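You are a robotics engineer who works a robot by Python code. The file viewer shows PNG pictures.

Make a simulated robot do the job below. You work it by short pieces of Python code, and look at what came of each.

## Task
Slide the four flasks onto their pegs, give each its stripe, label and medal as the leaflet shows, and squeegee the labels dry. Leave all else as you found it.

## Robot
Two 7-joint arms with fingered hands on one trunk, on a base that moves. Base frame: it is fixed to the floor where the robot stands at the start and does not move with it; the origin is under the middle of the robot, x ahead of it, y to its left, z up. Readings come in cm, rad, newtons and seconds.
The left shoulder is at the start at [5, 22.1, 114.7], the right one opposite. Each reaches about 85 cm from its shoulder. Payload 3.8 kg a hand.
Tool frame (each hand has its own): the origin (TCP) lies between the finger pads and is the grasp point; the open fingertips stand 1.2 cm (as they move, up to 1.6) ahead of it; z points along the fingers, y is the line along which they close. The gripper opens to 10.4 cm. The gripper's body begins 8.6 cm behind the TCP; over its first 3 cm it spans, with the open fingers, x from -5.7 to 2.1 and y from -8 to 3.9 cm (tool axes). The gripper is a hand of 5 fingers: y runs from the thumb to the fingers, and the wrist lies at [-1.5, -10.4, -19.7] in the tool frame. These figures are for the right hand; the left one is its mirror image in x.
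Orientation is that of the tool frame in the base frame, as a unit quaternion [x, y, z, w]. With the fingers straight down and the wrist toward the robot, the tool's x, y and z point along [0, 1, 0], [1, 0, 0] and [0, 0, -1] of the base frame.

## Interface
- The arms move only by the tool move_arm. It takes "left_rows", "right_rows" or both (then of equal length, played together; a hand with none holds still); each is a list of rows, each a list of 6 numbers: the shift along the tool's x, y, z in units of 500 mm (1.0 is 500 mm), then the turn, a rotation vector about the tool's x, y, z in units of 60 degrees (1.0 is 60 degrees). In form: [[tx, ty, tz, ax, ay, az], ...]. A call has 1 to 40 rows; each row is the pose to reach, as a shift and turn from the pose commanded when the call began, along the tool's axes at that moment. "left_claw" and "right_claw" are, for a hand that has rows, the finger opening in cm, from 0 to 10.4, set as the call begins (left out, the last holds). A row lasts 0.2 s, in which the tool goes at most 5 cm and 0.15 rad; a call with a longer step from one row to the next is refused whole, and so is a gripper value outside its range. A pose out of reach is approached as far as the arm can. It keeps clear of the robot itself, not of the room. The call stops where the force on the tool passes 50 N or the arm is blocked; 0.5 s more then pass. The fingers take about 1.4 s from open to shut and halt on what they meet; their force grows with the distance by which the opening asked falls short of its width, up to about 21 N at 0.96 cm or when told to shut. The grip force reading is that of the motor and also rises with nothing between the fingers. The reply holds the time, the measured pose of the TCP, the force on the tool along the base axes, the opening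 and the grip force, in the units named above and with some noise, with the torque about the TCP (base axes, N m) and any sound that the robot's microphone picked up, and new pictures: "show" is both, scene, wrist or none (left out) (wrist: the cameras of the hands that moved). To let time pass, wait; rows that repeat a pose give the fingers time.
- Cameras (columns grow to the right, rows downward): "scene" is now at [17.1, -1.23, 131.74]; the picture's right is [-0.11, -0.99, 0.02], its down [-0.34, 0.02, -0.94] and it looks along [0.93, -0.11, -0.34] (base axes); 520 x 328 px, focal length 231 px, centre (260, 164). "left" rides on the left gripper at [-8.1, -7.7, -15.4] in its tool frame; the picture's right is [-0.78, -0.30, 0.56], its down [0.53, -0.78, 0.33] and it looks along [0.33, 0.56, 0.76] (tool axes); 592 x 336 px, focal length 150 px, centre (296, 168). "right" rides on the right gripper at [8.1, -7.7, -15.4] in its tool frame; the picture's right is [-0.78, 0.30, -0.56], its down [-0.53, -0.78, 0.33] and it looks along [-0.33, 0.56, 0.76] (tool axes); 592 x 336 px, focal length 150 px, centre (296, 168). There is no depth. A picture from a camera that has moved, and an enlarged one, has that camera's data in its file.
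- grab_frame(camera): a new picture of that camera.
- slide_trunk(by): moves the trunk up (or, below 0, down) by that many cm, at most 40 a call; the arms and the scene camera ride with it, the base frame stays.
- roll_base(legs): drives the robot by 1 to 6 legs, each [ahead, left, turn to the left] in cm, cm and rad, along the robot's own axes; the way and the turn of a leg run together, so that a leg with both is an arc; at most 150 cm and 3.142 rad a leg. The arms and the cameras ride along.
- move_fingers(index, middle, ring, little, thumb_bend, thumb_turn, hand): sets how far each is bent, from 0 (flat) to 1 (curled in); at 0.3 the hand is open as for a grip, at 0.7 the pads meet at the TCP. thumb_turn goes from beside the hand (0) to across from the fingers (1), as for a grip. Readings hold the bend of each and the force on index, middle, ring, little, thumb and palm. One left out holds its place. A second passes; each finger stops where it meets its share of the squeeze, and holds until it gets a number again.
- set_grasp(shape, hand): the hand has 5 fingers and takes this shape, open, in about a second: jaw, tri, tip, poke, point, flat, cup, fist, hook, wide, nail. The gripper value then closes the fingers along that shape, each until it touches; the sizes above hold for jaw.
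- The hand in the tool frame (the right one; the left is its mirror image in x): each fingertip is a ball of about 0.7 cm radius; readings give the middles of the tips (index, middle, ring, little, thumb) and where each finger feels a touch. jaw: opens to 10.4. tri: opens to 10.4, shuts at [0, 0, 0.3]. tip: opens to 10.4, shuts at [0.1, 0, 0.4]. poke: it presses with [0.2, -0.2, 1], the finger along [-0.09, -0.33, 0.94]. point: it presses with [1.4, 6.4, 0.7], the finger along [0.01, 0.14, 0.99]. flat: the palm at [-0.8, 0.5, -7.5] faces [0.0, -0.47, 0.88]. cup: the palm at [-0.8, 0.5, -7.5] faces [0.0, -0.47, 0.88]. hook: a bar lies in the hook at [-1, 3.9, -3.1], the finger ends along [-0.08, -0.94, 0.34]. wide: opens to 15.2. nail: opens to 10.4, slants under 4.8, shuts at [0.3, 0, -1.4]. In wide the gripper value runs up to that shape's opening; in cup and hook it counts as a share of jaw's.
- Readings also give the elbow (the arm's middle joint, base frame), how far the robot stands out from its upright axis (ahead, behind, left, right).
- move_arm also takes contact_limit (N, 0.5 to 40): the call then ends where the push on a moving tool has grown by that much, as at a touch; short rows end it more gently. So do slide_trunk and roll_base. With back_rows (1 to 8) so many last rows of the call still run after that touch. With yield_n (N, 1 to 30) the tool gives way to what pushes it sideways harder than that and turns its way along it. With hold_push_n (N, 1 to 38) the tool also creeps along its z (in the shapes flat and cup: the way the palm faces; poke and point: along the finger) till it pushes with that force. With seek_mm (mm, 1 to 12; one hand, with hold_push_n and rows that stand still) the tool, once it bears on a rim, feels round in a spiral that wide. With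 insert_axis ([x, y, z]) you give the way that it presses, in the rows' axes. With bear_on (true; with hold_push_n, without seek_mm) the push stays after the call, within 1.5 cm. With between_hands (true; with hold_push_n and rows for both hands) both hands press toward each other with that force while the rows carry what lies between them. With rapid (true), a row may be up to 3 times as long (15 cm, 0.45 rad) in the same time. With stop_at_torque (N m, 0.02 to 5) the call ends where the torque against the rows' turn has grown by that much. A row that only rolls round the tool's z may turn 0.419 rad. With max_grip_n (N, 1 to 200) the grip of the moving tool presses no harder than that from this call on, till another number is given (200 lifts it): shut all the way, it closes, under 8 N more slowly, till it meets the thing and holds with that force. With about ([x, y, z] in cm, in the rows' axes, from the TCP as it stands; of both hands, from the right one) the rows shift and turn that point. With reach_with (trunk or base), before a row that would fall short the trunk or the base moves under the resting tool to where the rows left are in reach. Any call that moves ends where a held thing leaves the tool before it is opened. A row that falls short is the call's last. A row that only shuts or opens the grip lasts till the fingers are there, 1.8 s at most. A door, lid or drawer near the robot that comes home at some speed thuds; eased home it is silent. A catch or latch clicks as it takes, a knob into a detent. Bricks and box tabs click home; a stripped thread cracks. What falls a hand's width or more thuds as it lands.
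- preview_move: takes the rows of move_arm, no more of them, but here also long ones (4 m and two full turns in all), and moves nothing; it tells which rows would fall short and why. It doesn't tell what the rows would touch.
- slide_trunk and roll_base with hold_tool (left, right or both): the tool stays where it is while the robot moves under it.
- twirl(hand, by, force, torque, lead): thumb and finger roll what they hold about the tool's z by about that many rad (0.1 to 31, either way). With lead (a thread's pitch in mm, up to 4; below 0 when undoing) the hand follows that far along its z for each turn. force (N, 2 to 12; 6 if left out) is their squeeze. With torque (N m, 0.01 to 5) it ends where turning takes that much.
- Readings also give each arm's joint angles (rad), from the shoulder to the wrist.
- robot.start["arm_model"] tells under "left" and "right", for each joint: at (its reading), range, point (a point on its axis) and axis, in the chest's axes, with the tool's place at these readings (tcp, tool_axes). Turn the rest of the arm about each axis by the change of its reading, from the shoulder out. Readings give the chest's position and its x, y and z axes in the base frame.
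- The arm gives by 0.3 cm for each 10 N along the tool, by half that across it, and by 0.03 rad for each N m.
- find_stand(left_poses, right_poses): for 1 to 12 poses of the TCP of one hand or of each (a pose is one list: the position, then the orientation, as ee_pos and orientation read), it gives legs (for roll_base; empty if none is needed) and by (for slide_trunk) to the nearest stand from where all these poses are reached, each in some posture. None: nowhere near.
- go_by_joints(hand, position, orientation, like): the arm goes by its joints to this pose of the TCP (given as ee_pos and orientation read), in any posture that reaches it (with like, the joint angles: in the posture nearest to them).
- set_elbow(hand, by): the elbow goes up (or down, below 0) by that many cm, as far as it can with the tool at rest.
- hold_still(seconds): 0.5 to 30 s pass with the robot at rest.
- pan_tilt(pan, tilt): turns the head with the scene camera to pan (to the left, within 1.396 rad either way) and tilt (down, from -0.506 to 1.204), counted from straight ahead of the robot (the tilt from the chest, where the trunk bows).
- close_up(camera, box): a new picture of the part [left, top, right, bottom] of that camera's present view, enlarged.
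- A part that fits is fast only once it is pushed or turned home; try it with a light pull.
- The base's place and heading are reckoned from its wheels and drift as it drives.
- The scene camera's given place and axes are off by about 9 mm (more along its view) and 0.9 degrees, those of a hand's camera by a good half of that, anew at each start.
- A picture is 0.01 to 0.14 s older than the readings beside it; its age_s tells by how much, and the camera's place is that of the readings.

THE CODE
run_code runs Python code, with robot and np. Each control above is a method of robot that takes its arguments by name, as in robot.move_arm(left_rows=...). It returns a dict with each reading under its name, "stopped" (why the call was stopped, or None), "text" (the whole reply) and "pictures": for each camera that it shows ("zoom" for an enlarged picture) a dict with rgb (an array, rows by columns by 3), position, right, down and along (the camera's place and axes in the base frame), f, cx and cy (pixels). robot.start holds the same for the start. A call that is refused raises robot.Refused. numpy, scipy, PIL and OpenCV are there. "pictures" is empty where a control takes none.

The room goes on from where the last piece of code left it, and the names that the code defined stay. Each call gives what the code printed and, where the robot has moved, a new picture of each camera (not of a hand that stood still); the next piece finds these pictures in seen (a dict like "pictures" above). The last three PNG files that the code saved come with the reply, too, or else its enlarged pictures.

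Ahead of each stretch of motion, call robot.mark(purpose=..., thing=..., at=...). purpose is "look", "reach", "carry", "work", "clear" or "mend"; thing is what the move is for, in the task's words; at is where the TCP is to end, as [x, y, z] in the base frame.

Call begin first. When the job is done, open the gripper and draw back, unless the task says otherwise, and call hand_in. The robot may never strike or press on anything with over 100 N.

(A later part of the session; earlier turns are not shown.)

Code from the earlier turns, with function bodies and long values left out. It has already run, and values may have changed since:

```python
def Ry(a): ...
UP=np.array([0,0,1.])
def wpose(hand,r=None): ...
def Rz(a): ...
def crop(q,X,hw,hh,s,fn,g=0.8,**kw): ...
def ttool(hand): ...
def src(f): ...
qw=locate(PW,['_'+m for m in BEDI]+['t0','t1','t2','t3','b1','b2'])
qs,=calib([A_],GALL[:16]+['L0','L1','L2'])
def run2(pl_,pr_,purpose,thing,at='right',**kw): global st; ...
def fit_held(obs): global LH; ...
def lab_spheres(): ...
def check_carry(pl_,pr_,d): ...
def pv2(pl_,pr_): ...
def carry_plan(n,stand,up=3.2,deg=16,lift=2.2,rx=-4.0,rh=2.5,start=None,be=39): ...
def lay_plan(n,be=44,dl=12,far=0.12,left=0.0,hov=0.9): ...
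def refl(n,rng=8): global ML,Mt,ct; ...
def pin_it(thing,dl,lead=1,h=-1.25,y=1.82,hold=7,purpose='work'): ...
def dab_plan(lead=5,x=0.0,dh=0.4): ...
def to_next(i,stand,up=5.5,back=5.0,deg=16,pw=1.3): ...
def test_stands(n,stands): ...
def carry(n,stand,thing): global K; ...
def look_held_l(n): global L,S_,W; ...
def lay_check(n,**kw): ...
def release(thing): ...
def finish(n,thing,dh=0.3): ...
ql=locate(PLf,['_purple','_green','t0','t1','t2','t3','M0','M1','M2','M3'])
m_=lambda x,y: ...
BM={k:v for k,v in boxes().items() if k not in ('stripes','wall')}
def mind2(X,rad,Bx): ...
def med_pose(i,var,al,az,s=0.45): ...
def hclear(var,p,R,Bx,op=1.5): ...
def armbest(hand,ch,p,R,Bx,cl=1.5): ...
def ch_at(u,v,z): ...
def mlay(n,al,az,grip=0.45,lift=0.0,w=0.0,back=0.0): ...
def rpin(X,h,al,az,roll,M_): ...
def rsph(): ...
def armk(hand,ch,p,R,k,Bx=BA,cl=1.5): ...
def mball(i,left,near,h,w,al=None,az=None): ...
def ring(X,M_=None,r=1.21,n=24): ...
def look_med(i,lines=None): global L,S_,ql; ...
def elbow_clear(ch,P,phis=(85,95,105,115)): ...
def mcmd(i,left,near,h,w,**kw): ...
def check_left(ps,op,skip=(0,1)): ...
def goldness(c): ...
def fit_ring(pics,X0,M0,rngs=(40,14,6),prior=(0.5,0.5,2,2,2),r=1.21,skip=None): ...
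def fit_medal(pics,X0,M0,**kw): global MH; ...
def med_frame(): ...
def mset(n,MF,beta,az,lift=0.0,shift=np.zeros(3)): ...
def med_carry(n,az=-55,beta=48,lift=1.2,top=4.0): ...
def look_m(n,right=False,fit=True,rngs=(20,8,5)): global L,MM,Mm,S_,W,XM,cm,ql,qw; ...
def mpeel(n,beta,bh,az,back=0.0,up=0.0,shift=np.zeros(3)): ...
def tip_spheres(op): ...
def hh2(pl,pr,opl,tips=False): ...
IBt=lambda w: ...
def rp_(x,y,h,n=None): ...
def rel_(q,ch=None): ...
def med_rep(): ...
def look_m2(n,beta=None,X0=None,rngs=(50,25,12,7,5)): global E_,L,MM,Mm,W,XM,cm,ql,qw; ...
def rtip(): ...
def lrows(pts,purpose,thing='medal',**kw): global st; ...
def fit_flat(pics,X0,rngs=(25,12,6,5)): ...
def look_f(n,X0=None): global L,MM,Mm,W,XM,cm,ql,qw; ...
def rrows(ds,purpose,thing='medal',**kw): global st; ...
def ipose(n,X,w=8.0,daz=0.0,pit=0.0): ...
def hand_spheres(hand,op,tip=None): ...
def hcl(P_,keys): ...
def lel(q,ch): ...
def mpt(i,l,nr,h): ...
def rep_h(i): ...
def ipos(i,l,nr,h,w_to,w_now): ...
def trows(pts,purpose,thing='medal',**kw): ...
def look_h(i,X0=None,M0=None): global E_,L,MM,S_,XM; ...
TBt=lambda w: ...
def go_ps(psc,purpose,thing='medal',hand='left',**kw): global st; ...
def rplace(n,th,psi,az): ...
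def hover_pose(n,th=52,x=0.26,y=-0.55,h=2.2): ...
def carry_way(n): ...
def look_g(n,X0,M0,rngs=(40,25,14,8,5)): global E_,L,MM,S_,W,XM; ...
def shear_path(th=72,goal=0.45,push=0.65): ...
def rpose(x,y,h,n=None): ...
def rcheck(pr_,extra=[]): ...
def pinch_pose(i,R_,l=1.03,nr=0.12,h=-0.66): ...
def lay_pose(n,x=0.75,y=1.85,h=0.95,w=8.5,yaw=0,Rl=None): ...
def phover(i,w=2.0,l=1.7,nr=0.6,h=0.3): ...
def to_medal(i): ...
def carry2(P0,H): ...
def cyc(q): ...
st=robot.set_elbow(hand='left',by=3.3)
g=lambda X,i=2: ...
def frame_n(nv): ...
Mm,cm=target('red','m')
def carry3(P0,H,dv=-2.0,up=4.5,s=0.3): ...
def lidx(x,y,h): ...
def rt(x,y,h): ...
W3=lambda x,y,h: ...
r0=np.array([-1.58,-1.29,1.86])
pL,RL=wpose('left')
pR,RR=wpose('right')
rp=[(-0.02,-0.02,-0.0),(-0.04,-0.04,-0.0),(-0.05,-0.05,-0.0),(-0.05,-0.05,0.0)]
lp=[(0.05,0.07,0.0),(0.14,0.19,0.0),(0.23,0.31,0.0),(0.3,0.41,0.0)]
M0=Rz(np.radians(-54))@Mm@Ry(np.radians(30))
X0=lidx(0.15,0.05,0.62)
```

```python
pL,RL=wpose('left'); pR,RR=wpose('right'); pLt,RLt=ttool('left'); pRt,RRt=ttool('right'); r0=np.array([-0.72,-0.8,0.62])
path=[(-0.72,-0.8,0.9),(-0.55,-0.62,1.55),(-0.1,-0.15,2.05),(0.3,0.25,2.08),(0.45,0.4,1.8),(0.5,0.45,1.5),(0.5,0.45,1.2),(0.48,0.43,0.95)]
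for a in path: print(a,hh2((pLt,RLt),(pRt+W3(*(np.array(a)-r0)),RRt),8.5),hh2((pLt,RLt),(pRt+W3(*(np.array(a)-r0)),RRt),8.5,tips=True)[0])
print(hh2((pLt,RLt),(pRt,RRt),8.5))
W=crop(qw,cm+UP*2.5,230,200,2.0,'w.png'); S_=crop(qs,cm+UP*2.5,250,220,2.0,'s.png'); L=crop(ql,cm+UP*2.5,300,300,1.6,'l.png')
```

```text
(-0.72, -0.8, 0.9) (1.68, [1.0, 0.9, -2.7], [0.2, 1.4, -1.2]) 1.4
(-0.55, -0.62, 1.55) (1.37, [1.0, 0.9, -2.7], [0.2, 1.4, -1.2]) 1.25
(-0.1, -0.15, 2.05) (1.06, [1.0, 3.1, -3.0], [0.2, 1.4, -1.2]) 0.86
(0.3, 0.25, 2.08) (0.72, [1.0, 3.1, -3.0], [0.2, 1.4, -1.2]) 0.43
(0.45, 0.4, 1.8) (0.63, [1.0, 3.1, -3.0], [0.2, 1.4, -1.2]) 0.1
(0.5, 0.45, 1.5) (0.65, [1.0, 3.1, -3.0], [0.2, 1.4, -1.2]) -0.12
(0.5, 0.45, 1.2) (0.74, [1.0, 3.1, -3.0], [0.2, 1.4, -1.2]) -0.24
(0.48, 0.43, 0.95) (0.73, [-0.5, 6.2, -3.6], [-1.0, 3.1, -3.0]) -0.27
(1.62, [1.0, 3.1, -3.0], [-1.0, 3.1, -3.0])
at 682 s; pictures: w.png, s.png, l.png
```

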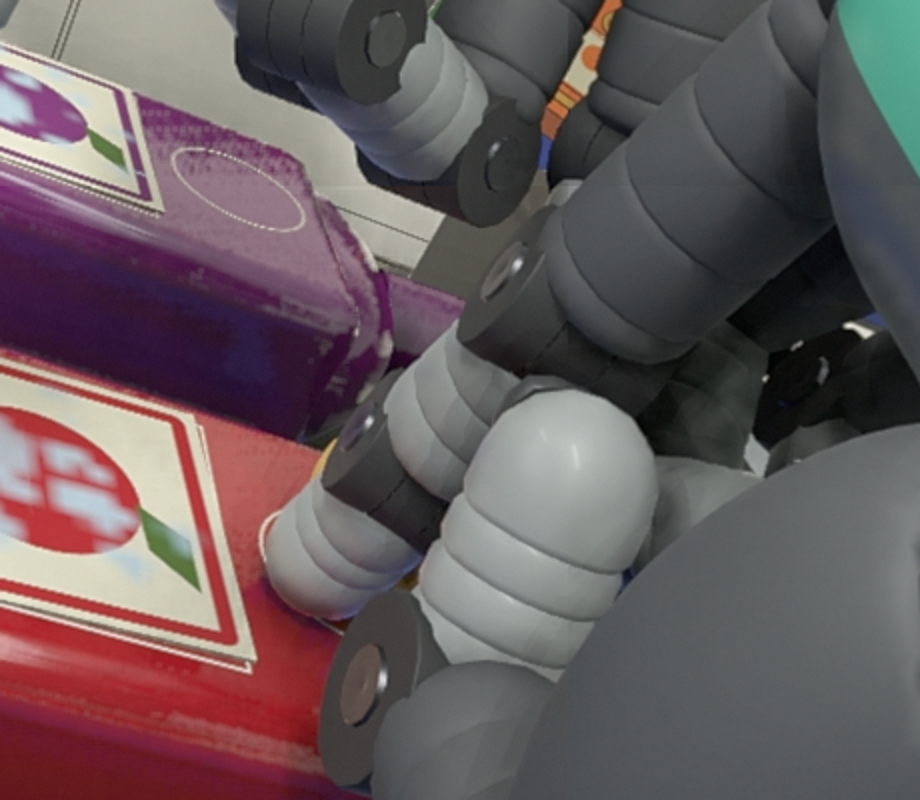

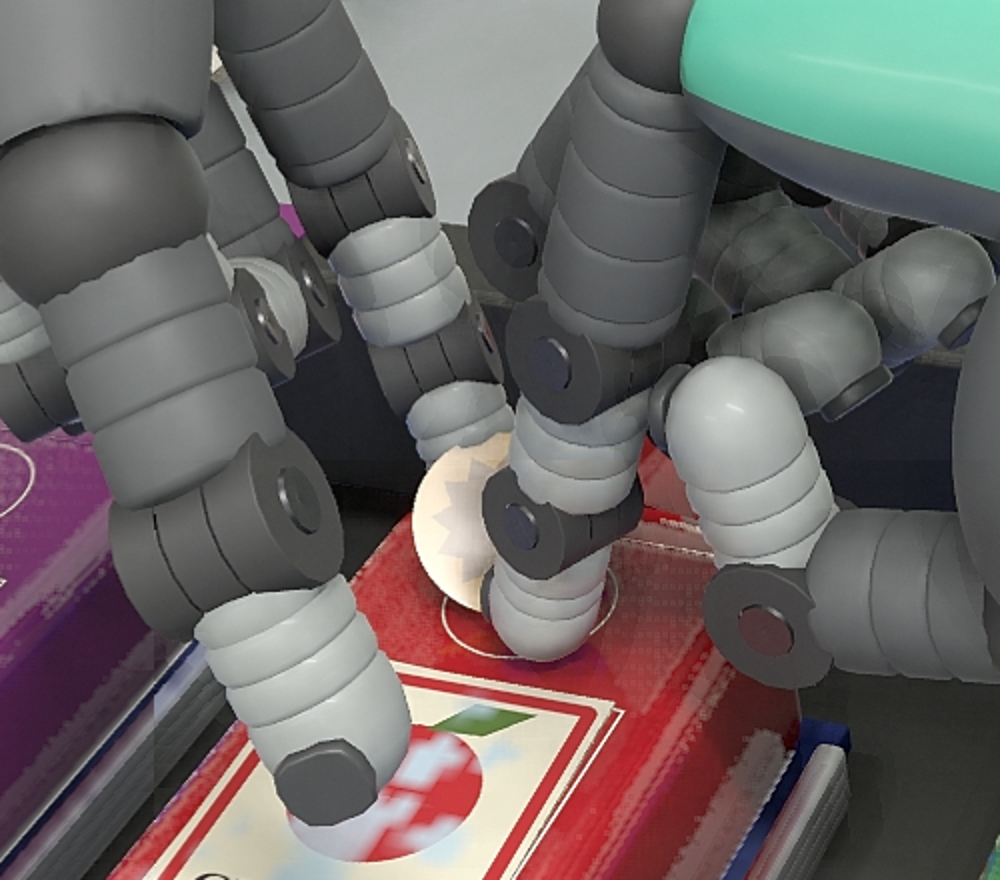

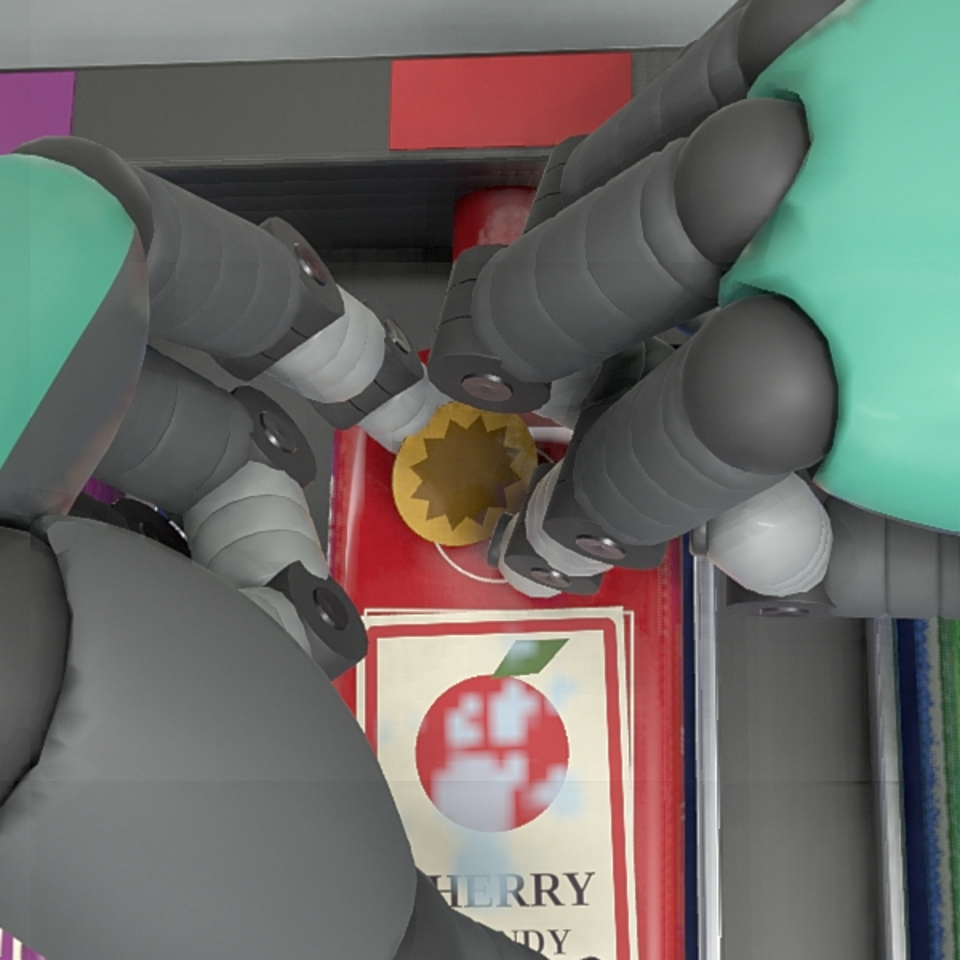

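```python
path=[(-0.72,-0.8,0.9),(-0.55,-0.62,1.55),(-0.1,-0.15,2.05),(0.3,0.25,2.1),(0.45,0.4,1.85),(0.48,0.43,1.55),(0.46,0.41,1.25),(0.4,0.35,1.0),(0.36,0.31,0.9)]
rrows([tuple(np.array(a)-r0) for a in path],'work')
print(st['left_finger forces'][0],st['left_wrist_force'],st['right_wrist_force'])
look_m('red',right=True,fit=False); print('right tip',(((rtip()-cm)@Mm)*[1,1,-1]).round(2))
```

```text
t=684.7 stop=None right rk=[-5.32  5.04  5.27] F=[0.8, -0.5, -0.3] T=[0.01, 0.02, -0.01] w=0.01 gf=0.0 ff=[0.0, 0.1, 0.0, 0.0, 0.0, 0.0] el=[ 51. -61. 103.] q=[2.108, 0.344, -1.658, 1.611, -0.613, 0.346, 2.512]
   | right joints allow a turn about the tool's z of: [0.873, -1.571]
0.0 [0.5, -0.3, -0.5] [0.8, -0.5, -0.3]
locate 62 rms 0.6 true [-8.67  4.53  7.2 ] off [ 0.17 -0.16 -0.1 ] [ 0.002 -0.005 -0.002]
locate 37 rms 0.69 true [-5.4   5.28  5.28] off [-0.08  0.24  0.01] [-0.001 -0.003 -0.002]
index (left,far,up) [1.22 1.37 1.02]
thumb (left,far,up) [-2.2  -7.08  4.25]
right tip [0.63 0.3  0.68]
at 685 s; pictures: scene, right, l.png, s.png, w.png
```

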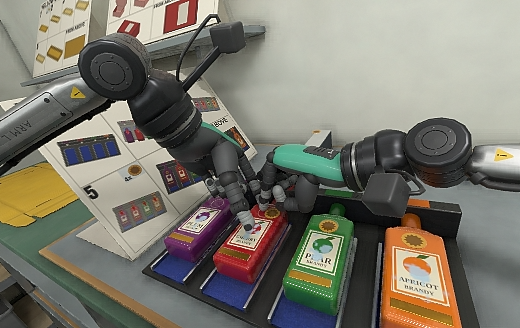

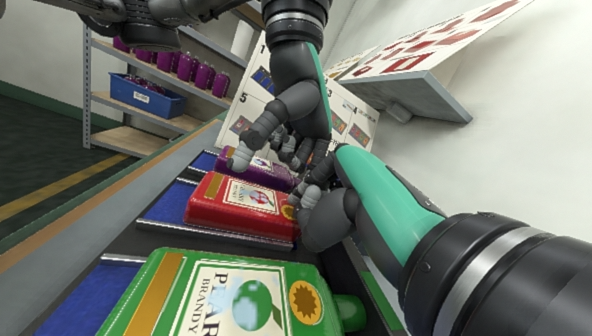

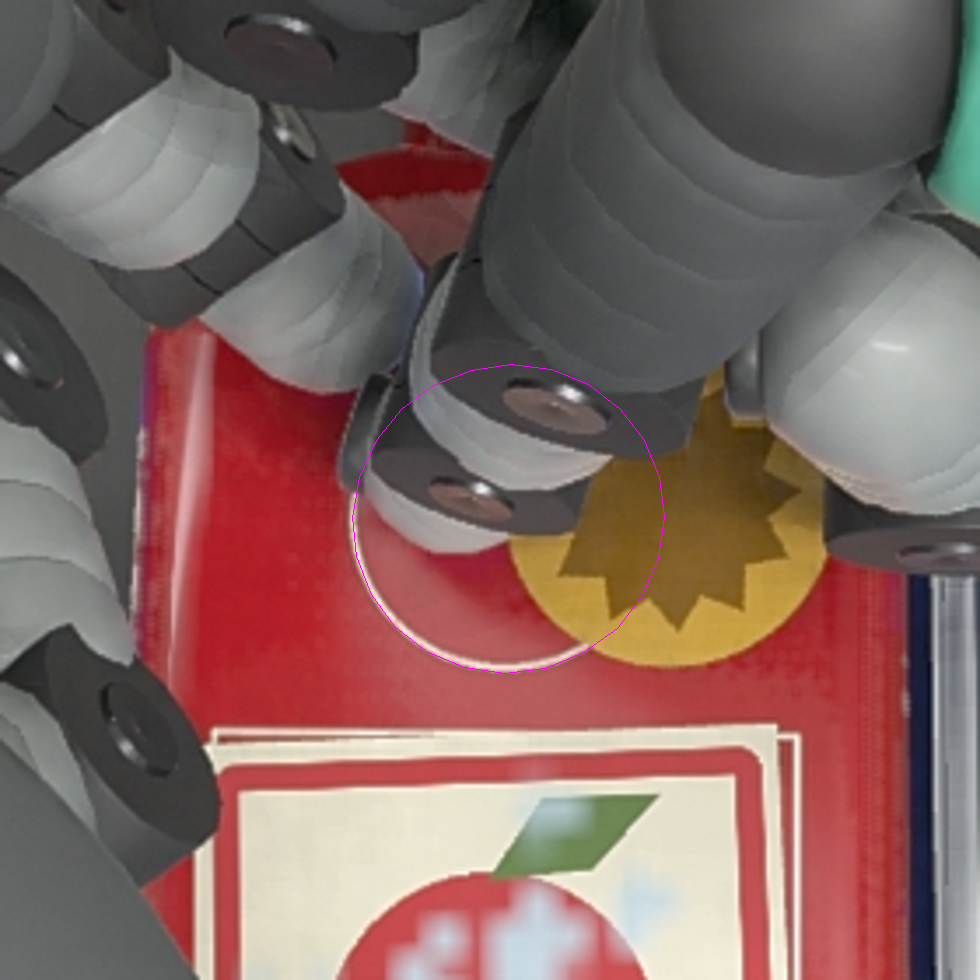

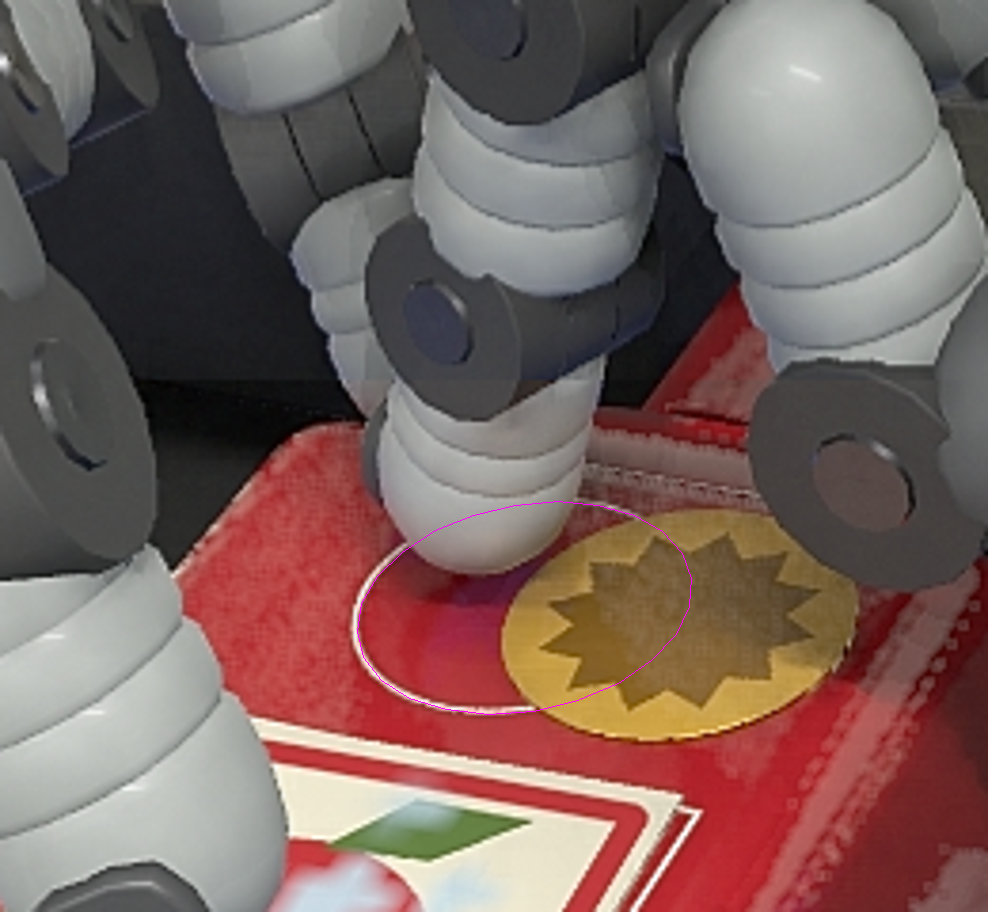

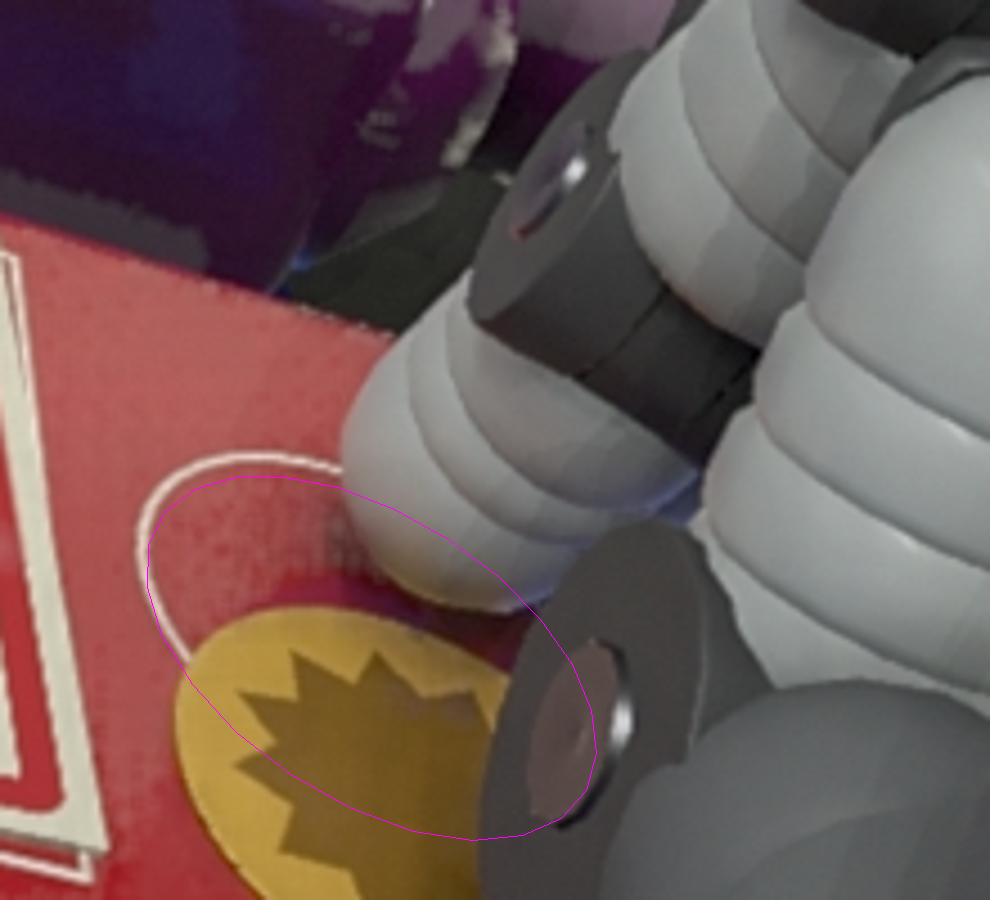

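```python
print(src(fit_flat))
XM,MM=fit_flat([ql,qs],lidx(-1.2,0.08,0.08))
pRt,RRt=ttool('right'); S=rsph(); 
for a in ((0,0,0),(-3.6,-0.2,-0.45),(-2.0,-0.2,-0.45)):
    P=pRt+W3(*a); print(mind2(P+S[1:,:3]@RRt.T,S[1:,3],BM), [np.round((((P+RRt@np.array(t))-cm)@Mm)*[1,1,-1],2).tolist() for t in st['right_fingertips']])
print(S.round(1))
LN=[ring(cm,Mm,1.14),ring(XM,MM)]; L=crop(ql,cm+UP*0.3,140,140,3.5,'l.png',lines=LN,balls=[(rtip(),0.7)]); S_=crop(qs,cm+UP*0.5,130,120,3.8,'s.png',lines=LN,balls=[(rtip(),0.7)])
```

```text
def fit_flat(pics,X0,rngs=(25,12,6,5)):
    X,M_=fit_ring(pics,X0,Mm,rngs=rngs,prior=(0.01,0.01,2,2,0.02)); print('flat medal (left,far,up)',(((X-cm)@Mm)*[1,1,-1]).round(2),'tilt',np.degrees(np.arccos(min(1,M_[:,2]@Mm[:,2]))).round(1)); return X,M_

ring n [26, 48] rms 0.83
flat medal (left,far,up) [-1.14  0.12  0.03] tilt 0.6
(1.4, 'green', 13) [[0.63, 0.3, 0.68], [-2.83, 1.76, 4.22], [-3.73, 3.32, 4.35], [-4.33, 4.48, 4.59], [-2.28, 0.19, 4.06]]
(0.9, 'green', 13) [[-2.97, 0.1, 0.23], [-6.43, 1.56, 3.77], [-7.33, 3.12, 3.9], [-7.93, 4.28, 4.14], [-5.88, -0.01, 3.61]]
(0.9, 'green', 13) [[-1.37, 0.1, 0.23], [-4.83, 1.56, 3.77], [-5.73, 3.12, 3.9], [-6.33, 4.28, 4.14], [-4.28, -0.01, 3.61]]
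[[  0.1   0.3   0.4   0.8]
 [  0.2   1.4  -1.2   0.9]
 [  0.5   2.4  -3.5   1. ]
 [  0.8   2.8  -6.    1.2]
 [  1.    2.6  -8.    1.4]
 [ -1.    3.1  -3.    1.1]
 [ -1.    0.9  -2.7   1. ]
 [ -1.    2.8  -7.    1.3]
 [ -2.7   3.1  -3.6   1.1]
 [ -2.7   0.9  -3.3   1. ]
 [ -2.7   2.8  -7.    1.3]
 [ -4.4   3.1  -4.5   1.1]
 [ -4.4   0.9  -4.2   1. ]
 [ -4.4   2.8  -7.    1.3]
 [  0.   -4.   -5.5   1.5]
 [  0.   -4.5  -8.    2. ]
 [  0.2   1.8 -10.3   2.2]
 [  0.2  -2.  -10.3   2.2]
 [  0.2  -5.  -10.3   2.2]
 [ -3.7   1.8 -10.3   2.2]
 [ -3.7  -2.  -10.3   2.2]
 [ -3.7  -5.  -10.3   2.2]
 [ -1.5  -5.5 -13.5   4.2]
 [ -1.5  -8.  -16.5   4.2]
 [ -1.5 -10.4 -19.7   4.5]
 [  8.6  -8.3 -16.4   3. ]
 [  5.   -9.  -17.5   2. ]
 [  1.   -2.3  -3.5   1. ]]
at 685 s; pictures: l.png, s.png
```

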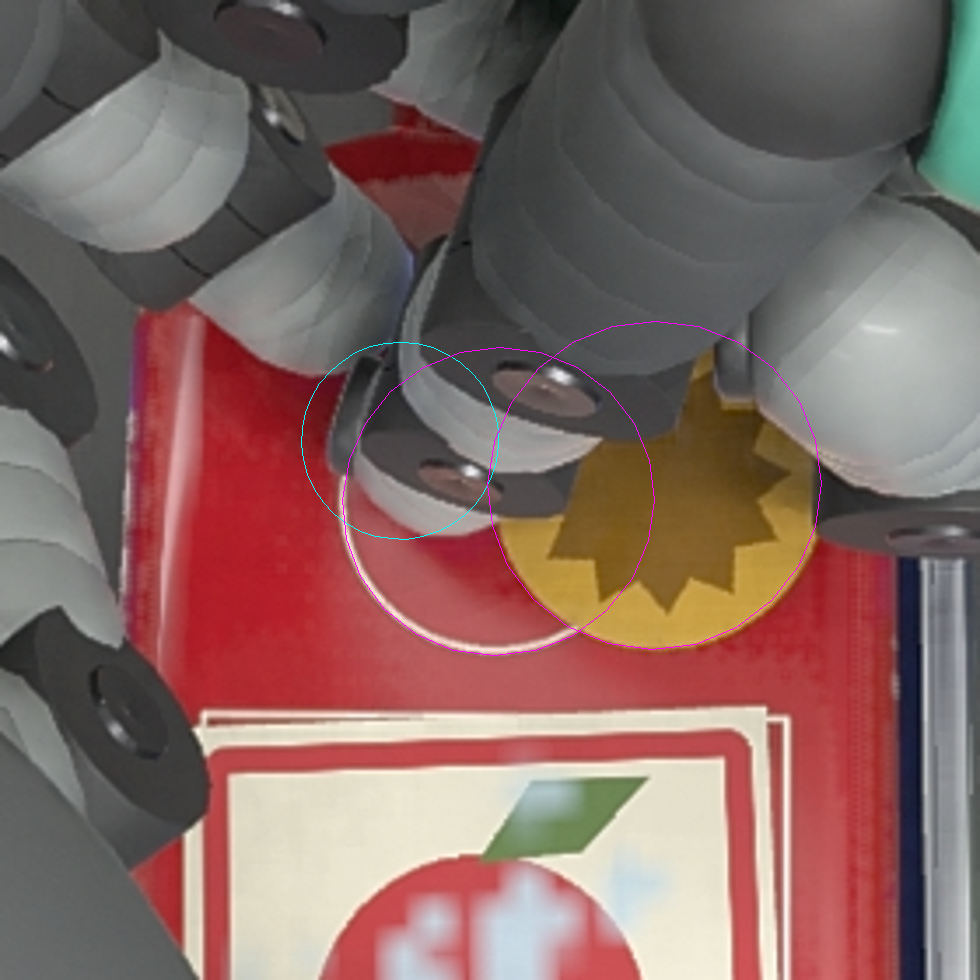

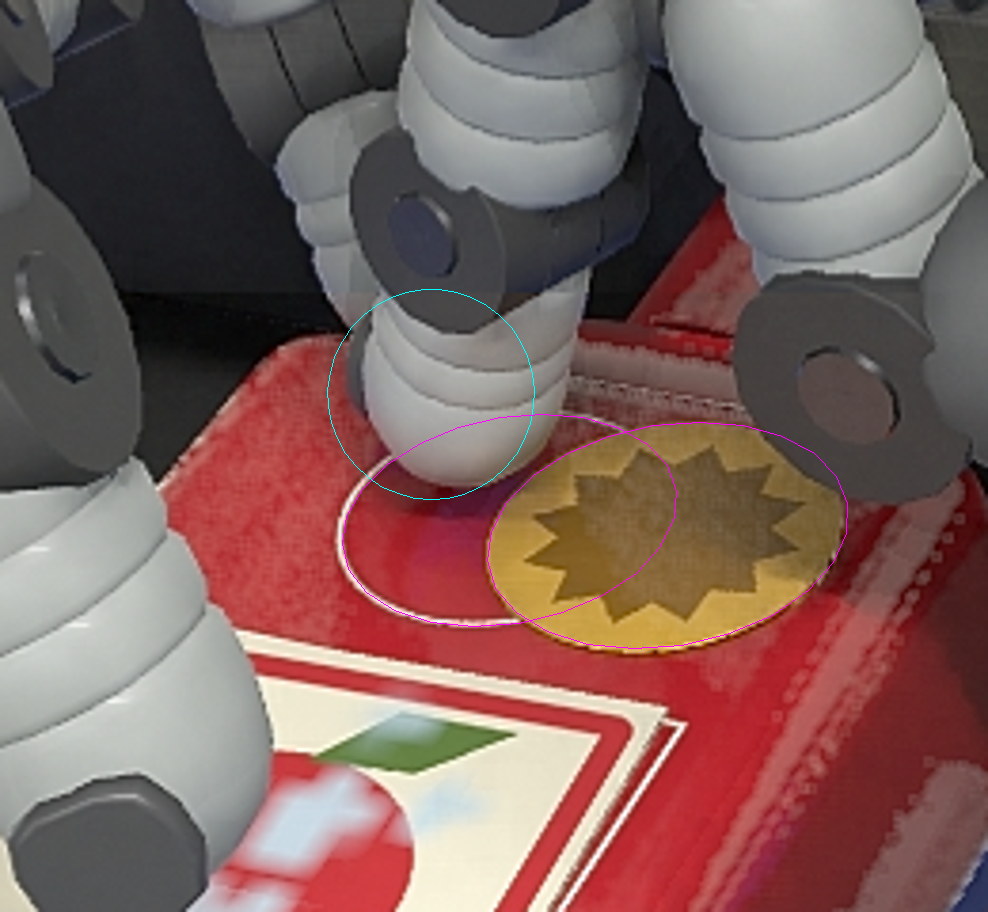

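```python
pL,RL=wpose('left'); pR,RR=wpose('right'); r0=np.array([0.31,0.27,0.8])
path=[(0.25,0.27,1.05),(-0.4,0.27,1.5),(-1.6,0.3,1.6),(-2.7,0.33,1.35),(-3.2,0.34,0.85),(-3.25,0.34,0.45)]
lp=[(0.1,0.03,0.1),(0.5,0.1,0.5),(1.0,0.1,1.0),(1.3,0.0,1.3)]
run2([(pL+W3(*a),RL) for a in lp],[(pR+W3(*(np.array(a)-r0)),RR) for a in path],'reach','medal',at='right')
look_m('red',right=True,fit=False); XM,MM=fit_flat([ql,qs],XM); print('right tip',(((rtip()-cm)@Mm)*[1,1,-1]).round(2))
LN=[ring(cm,Mm,1.14),ring(XM,MM)]; Xc=lidx(-1.3,0,0.4); L=crop(ql,Xc,140,140,3.5,'l.png',lines=LN,balls=[(rtip(),0.7)]); S_=crop(qs,Xc,130,120,3.8,'s.png',lines=LN,balls=[(rtip(),0.7)]); W=crop(qw,Xc,110,100,4.5,'w.png',lines=LN,balls=[(rtip(),0.7)])
```

```text
t=686.3 stop=None left rk=[-8.86  5.91  8.46] F=[0.2, 0.1, 0.8] T=[-0.02, -0.02, 0.01] w=8.06 gf=0.1 ff=[0.0, 0.1, 0.0, 0.0, 0.1, 0.0] el=[ 31.  18. 103.] q=[2.552, 1.34, -1.641, 2.107, -1.347, 1.543, -1.77]
   | right_touch: [[0.14, -0.04, 0.92], -, -, -, -]
   | left joints allow a turn about the tool's z of: [0.873, -1.92]
   | right joints allow a turn about the tool's z of: [0.873, -5.76]
t=686.3 stop=None right rk=[-5.42  1.41  4.85] F=[-0.9, -1.2, 0.5] T=[0.01, -0.01, 0.02] w=0.01 gf=0.0 ff=[1.2, 0.0, 0.0, 0.1, 0.0, 0.0] el=[ 51. -64. 102.] q=[2.089, 0.457, -1.646, 1.691, -0.606, 0.375, 2.475]
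   | right_touch: [[0.14, -0.04, 0.92], -, -, -, -]
   | left joints allow a turn about the tool's z of: [0.873, -1.92]
   | right joints allow a turn about the tool's z of: [0.873, -5.76]
locate 84 rms 0.78 true [-8.61  5.9   8.28] off [ 0.25 -0.01 -0.18] [ 0.007 -0.006 -0.005]
locate 66 rms 0.65 true [-5.46  1.44  4.99] off [-0.03  0.03  0.13] [ 0.002 -0.003 -0.005]
index (left,far,up) [2.59 1.43 2.12]
thumb (left,far,up) [-0.82 -7.04  5.32]
ring n [48, 48] rms 0.76
flat medal (left,far,up) [-1.12  0.12  0.01] tilt 1.0
right tip [-3.21  0.26  0.39]
at 686 s; pictures: scene, right, left, l.png, s.png, w.png
```

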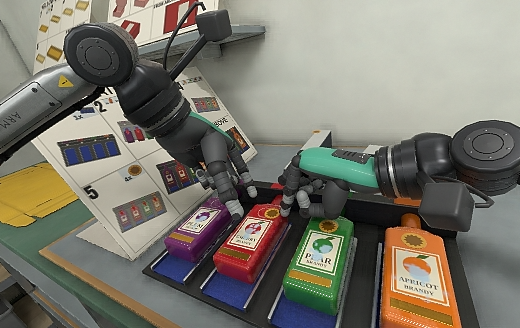

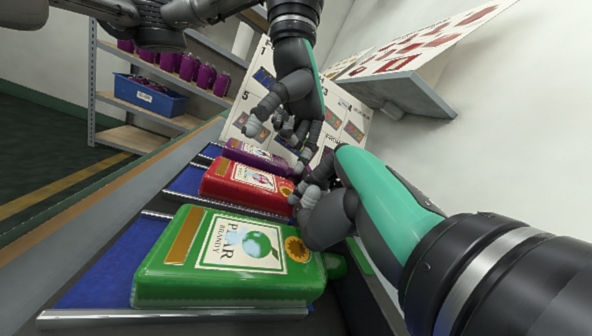

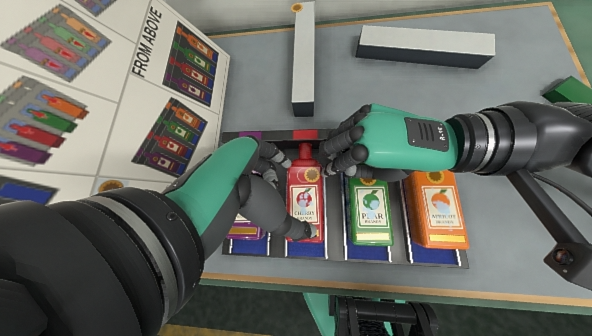

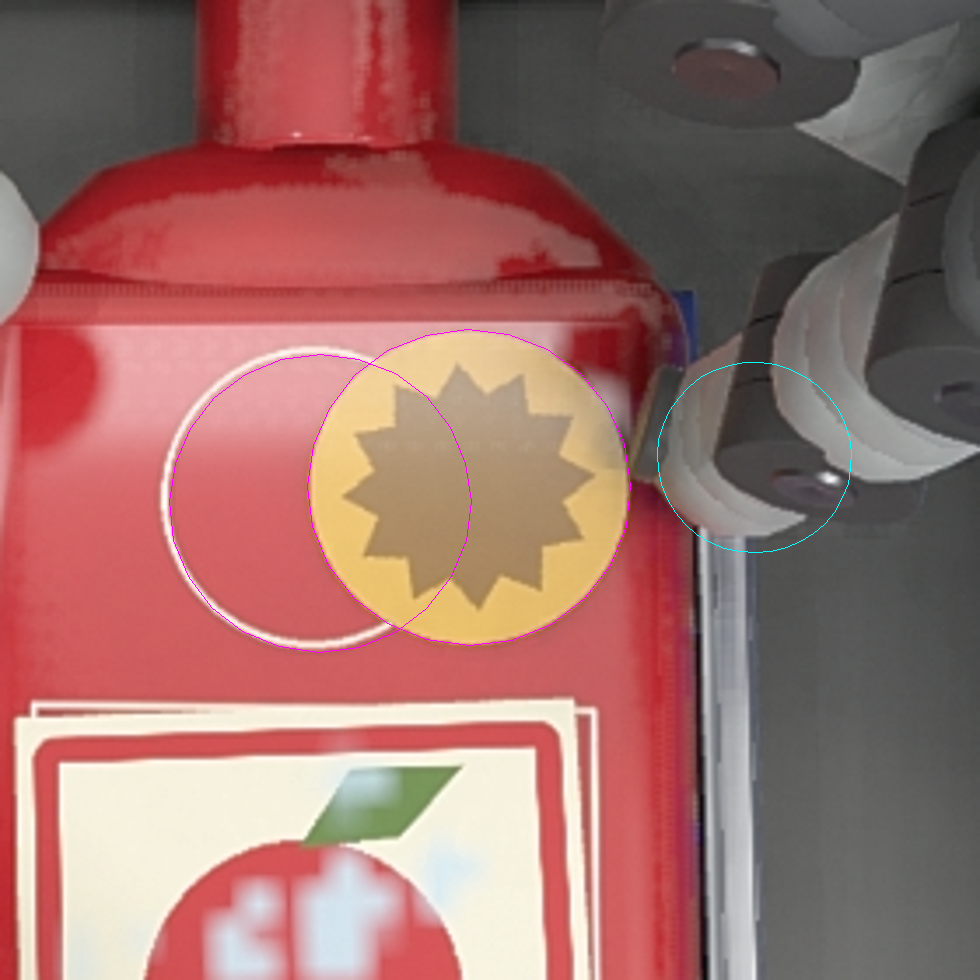

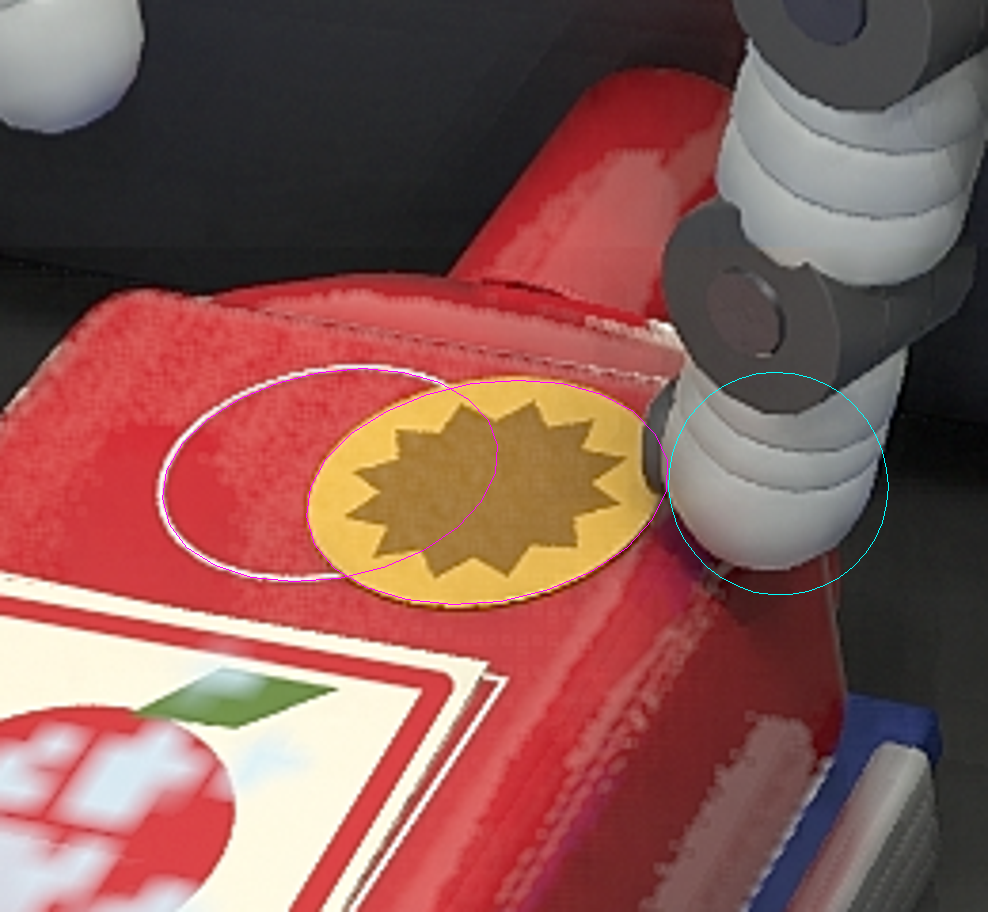

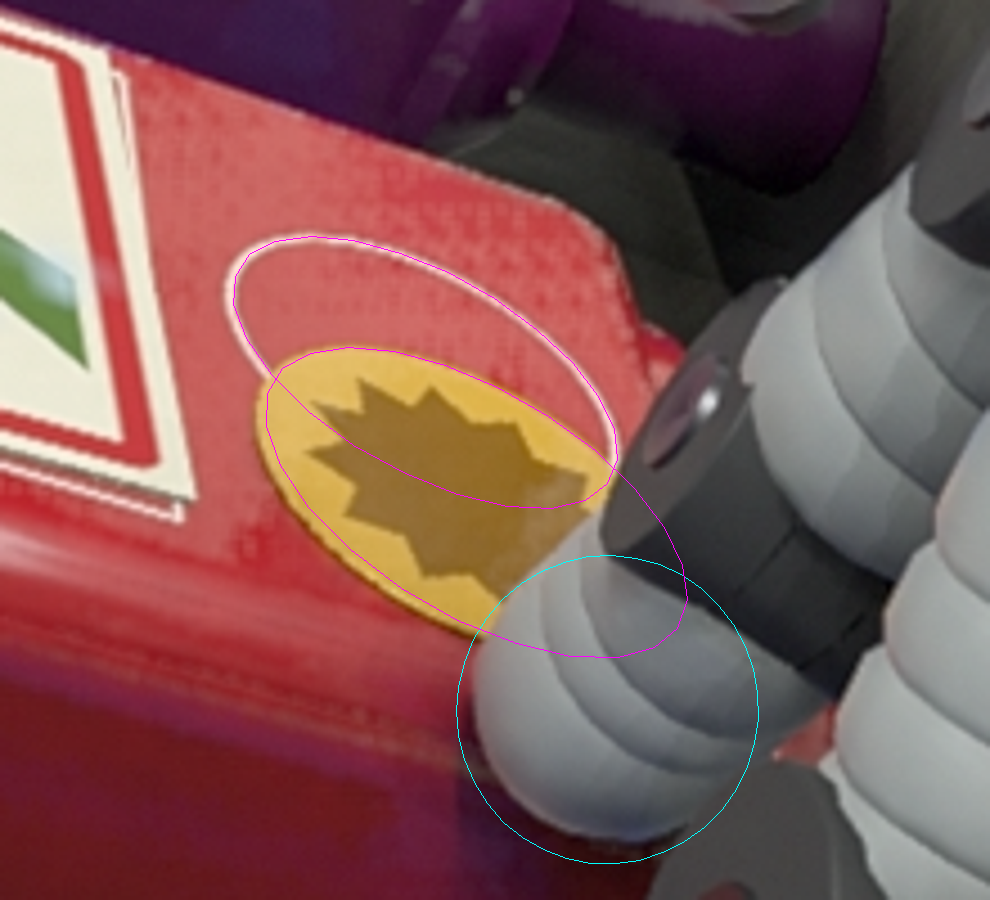

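```python
rrows([(0.2,-0.02,0.05),(0.45,-0.05,0.09),(0.75,-0.08,0.1),(1.05,-0.11,0.1),(1.3,-0.13,0.1)],'work')
def look_p(n,X0,xc=-0.6):
    global XM,MM,L,S_,W
    look_m(n,right=True,fit=False); XM,MM=fit_flat([ql,qs],X0,rngs=(40,20,10,6,5)); print('right tip',(((rtip()-cm)@Mm)*[1,1,-1]).round(2))
    LN=[ring(cm,Mm,1.14),ring(XM,MM)]; Xc=lidx(xc,0,0.4); L=crop(ql,Xc,140,140,3.5,'l.png',lines=LN,balls=[(rtip(),0.7)]); S_=crop(qs,Xc,130,120,3.8,'s.png',lines=LN,balls=[(rtip(),0.7)]); W=crop(qw,Xc,110,100,4.5,'w.png',lines=LN,balls=[(rtip(),0.7)])
look_p('red',lidx(-0.5,0.05,0.05))
```

```text
t=687.6 stop=None right rk=[-5.45  2.62  5.01] F=[0.4, 0.7, 0.2] T=[0.0, -0.02, 0.0] w=0.01 gf=0.0 ff=[0.1, 0.0, 0.1, 0.0, 0.0, 0.1] el=[ 51. -63. 103.] q=[2.1, 0.419, -1.653, 1.667, -0.604, 0.363, 2.487]
   | right joints allow a turn about the tool's z of: [0.873, -2.094]
locate 83 rms 0.74 true [-8.6   5.91  8.26] off [ 0.25 -0.01 -0.19] [ 0.007 -0.006 -0.006]
locate 58 rms 0.68 true [-5.4   2.88  5.08] off [0.05 0.26 0.07] [-0.005 -0.002 -0.   ]
index (left,far,up) [2.6  1.45 2.09]
thumb (left,far,up) [-0.81 -7.03  5.29]
ring n [40, 34] rms 0.64
flat medal (left,far,up) [-0.48  0.14  0.02] tilt 0.6
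right tip [-1.71  0.49  0.57]
at 688 s; pictures: scene, right, l.png, s.png, w.png
```

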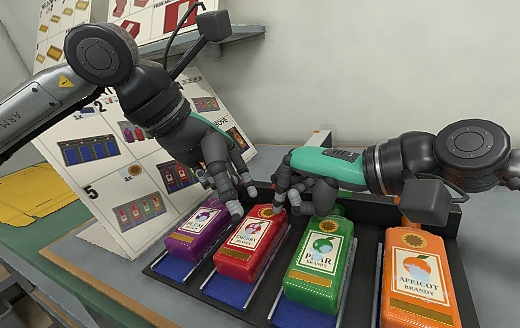

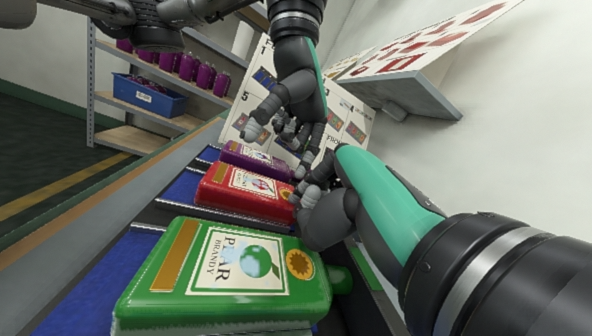

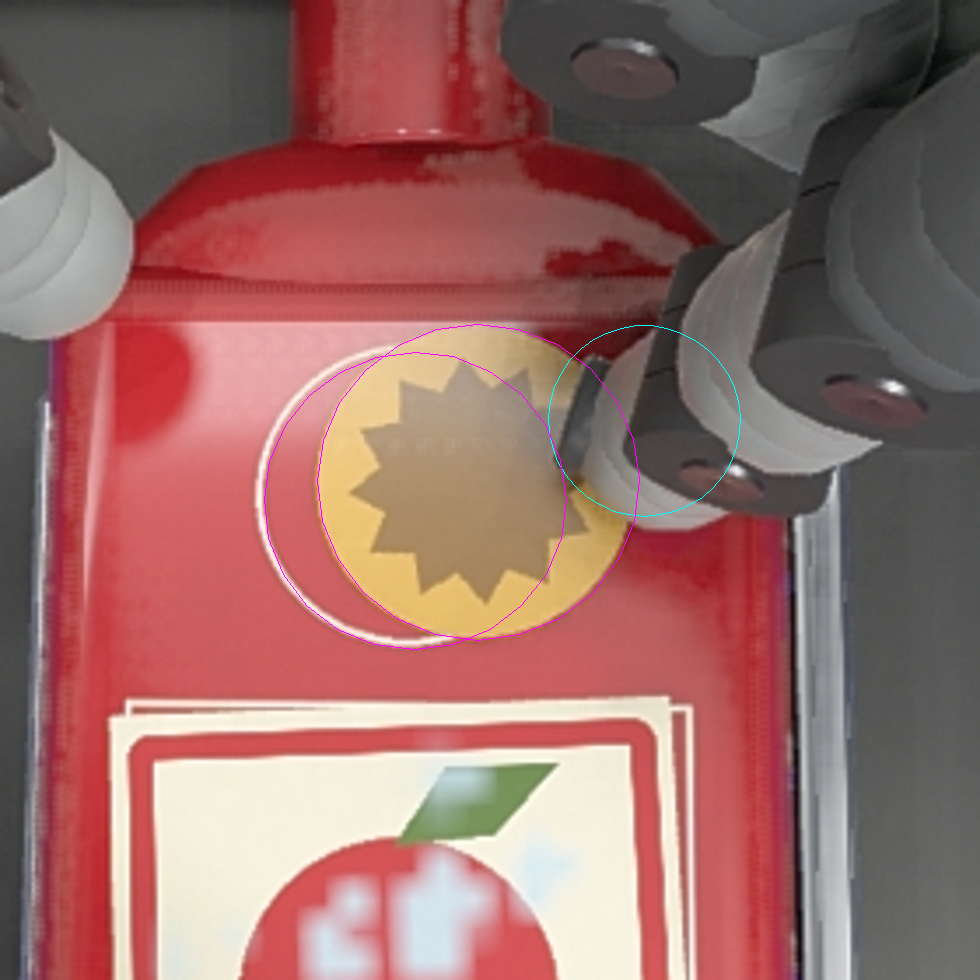

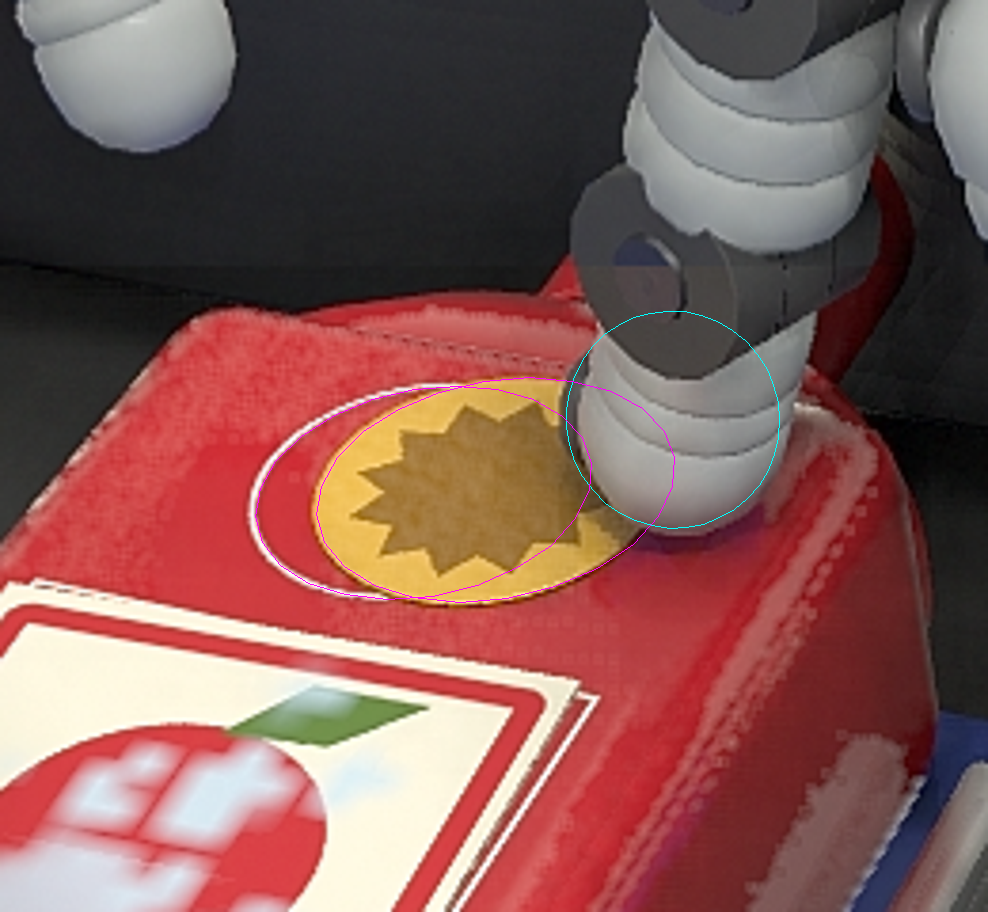

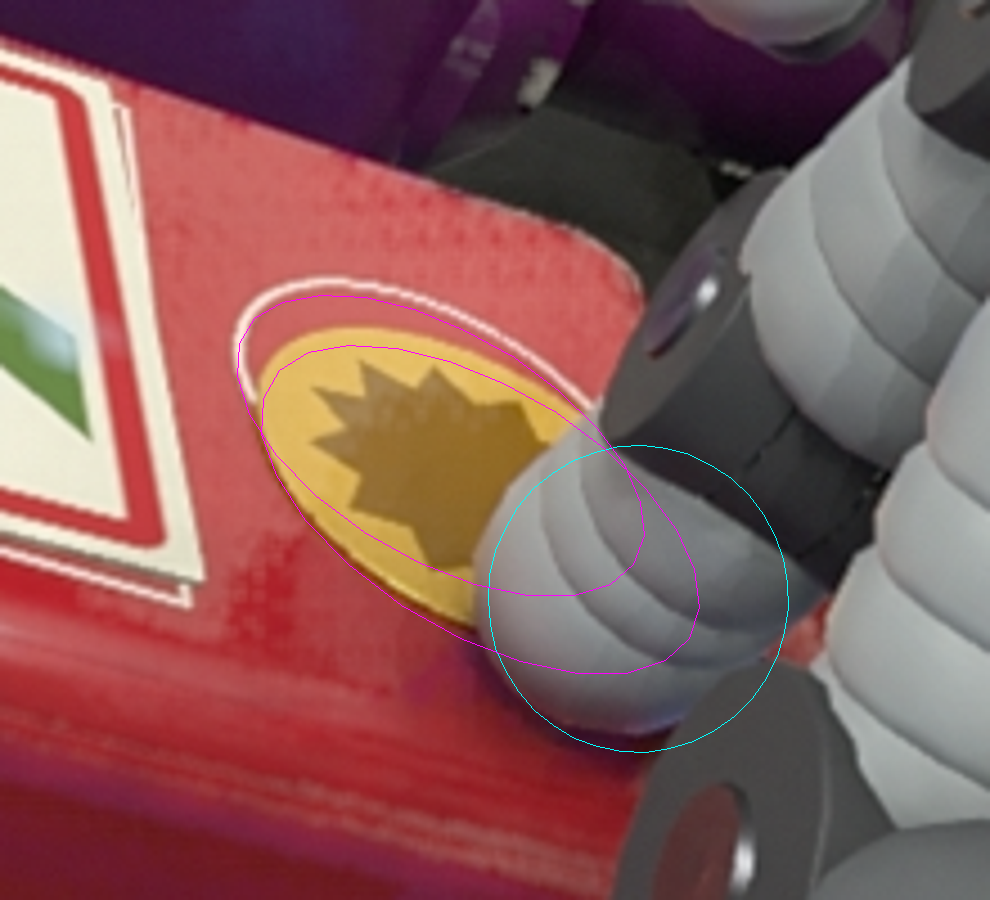

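```python
rrows([(0.15,-0.035,-0.03),(0.35,-0.085,-0.04),(0.52,-0.125,-0.04)],'work')
look_p('red',lidx(-0.05,0.03,0.05),xc=-0.2)
```

```text
t=688.4 stop=None right rk=[-5.54  3.19  5.08] F=[1.0, -0.7, 0.2] T=[-0.02, 0.0, 0.01] w=0.01 gf=0.1 ff=[0.5, 0.0, 0.1, 0.0, 0.0, 0.0] el=[ 51. -63. 103.] q=[2.105, 0.405, -1.66, 1.663, -0.604, 0.351, 2.492]
   | right_touch: [[0.26, -0.17, 0.87], -, -, -, -]
   | right joints allow a turn about the tool's z of: [0.873, -1.92]
locate 77 rms 0.73 true [-8.6   5.92  8.26] off [ 0.25  0.   -0.18] [ 0.007 -0.006 -0.006]
locate 60 rms 0.63 true [-5.61  3.23  5.07] off [-0.07  0.04 -0.01] [-0.001 -0.001  0.002]
index (left,far,up) [2.61 1.45 2.1 ]
thumb (left,far,up) [-0.79 -7.03  5.3 ]
ring n [40, 34] rms 0.61
flat medal (left,far,up) [ 0.05 -0.04  0.01] tilt 0.7
right tip [-1.37  0.28  0.56]
at 688 s; pictures: scene, right, l.png, s.png, w.png
```

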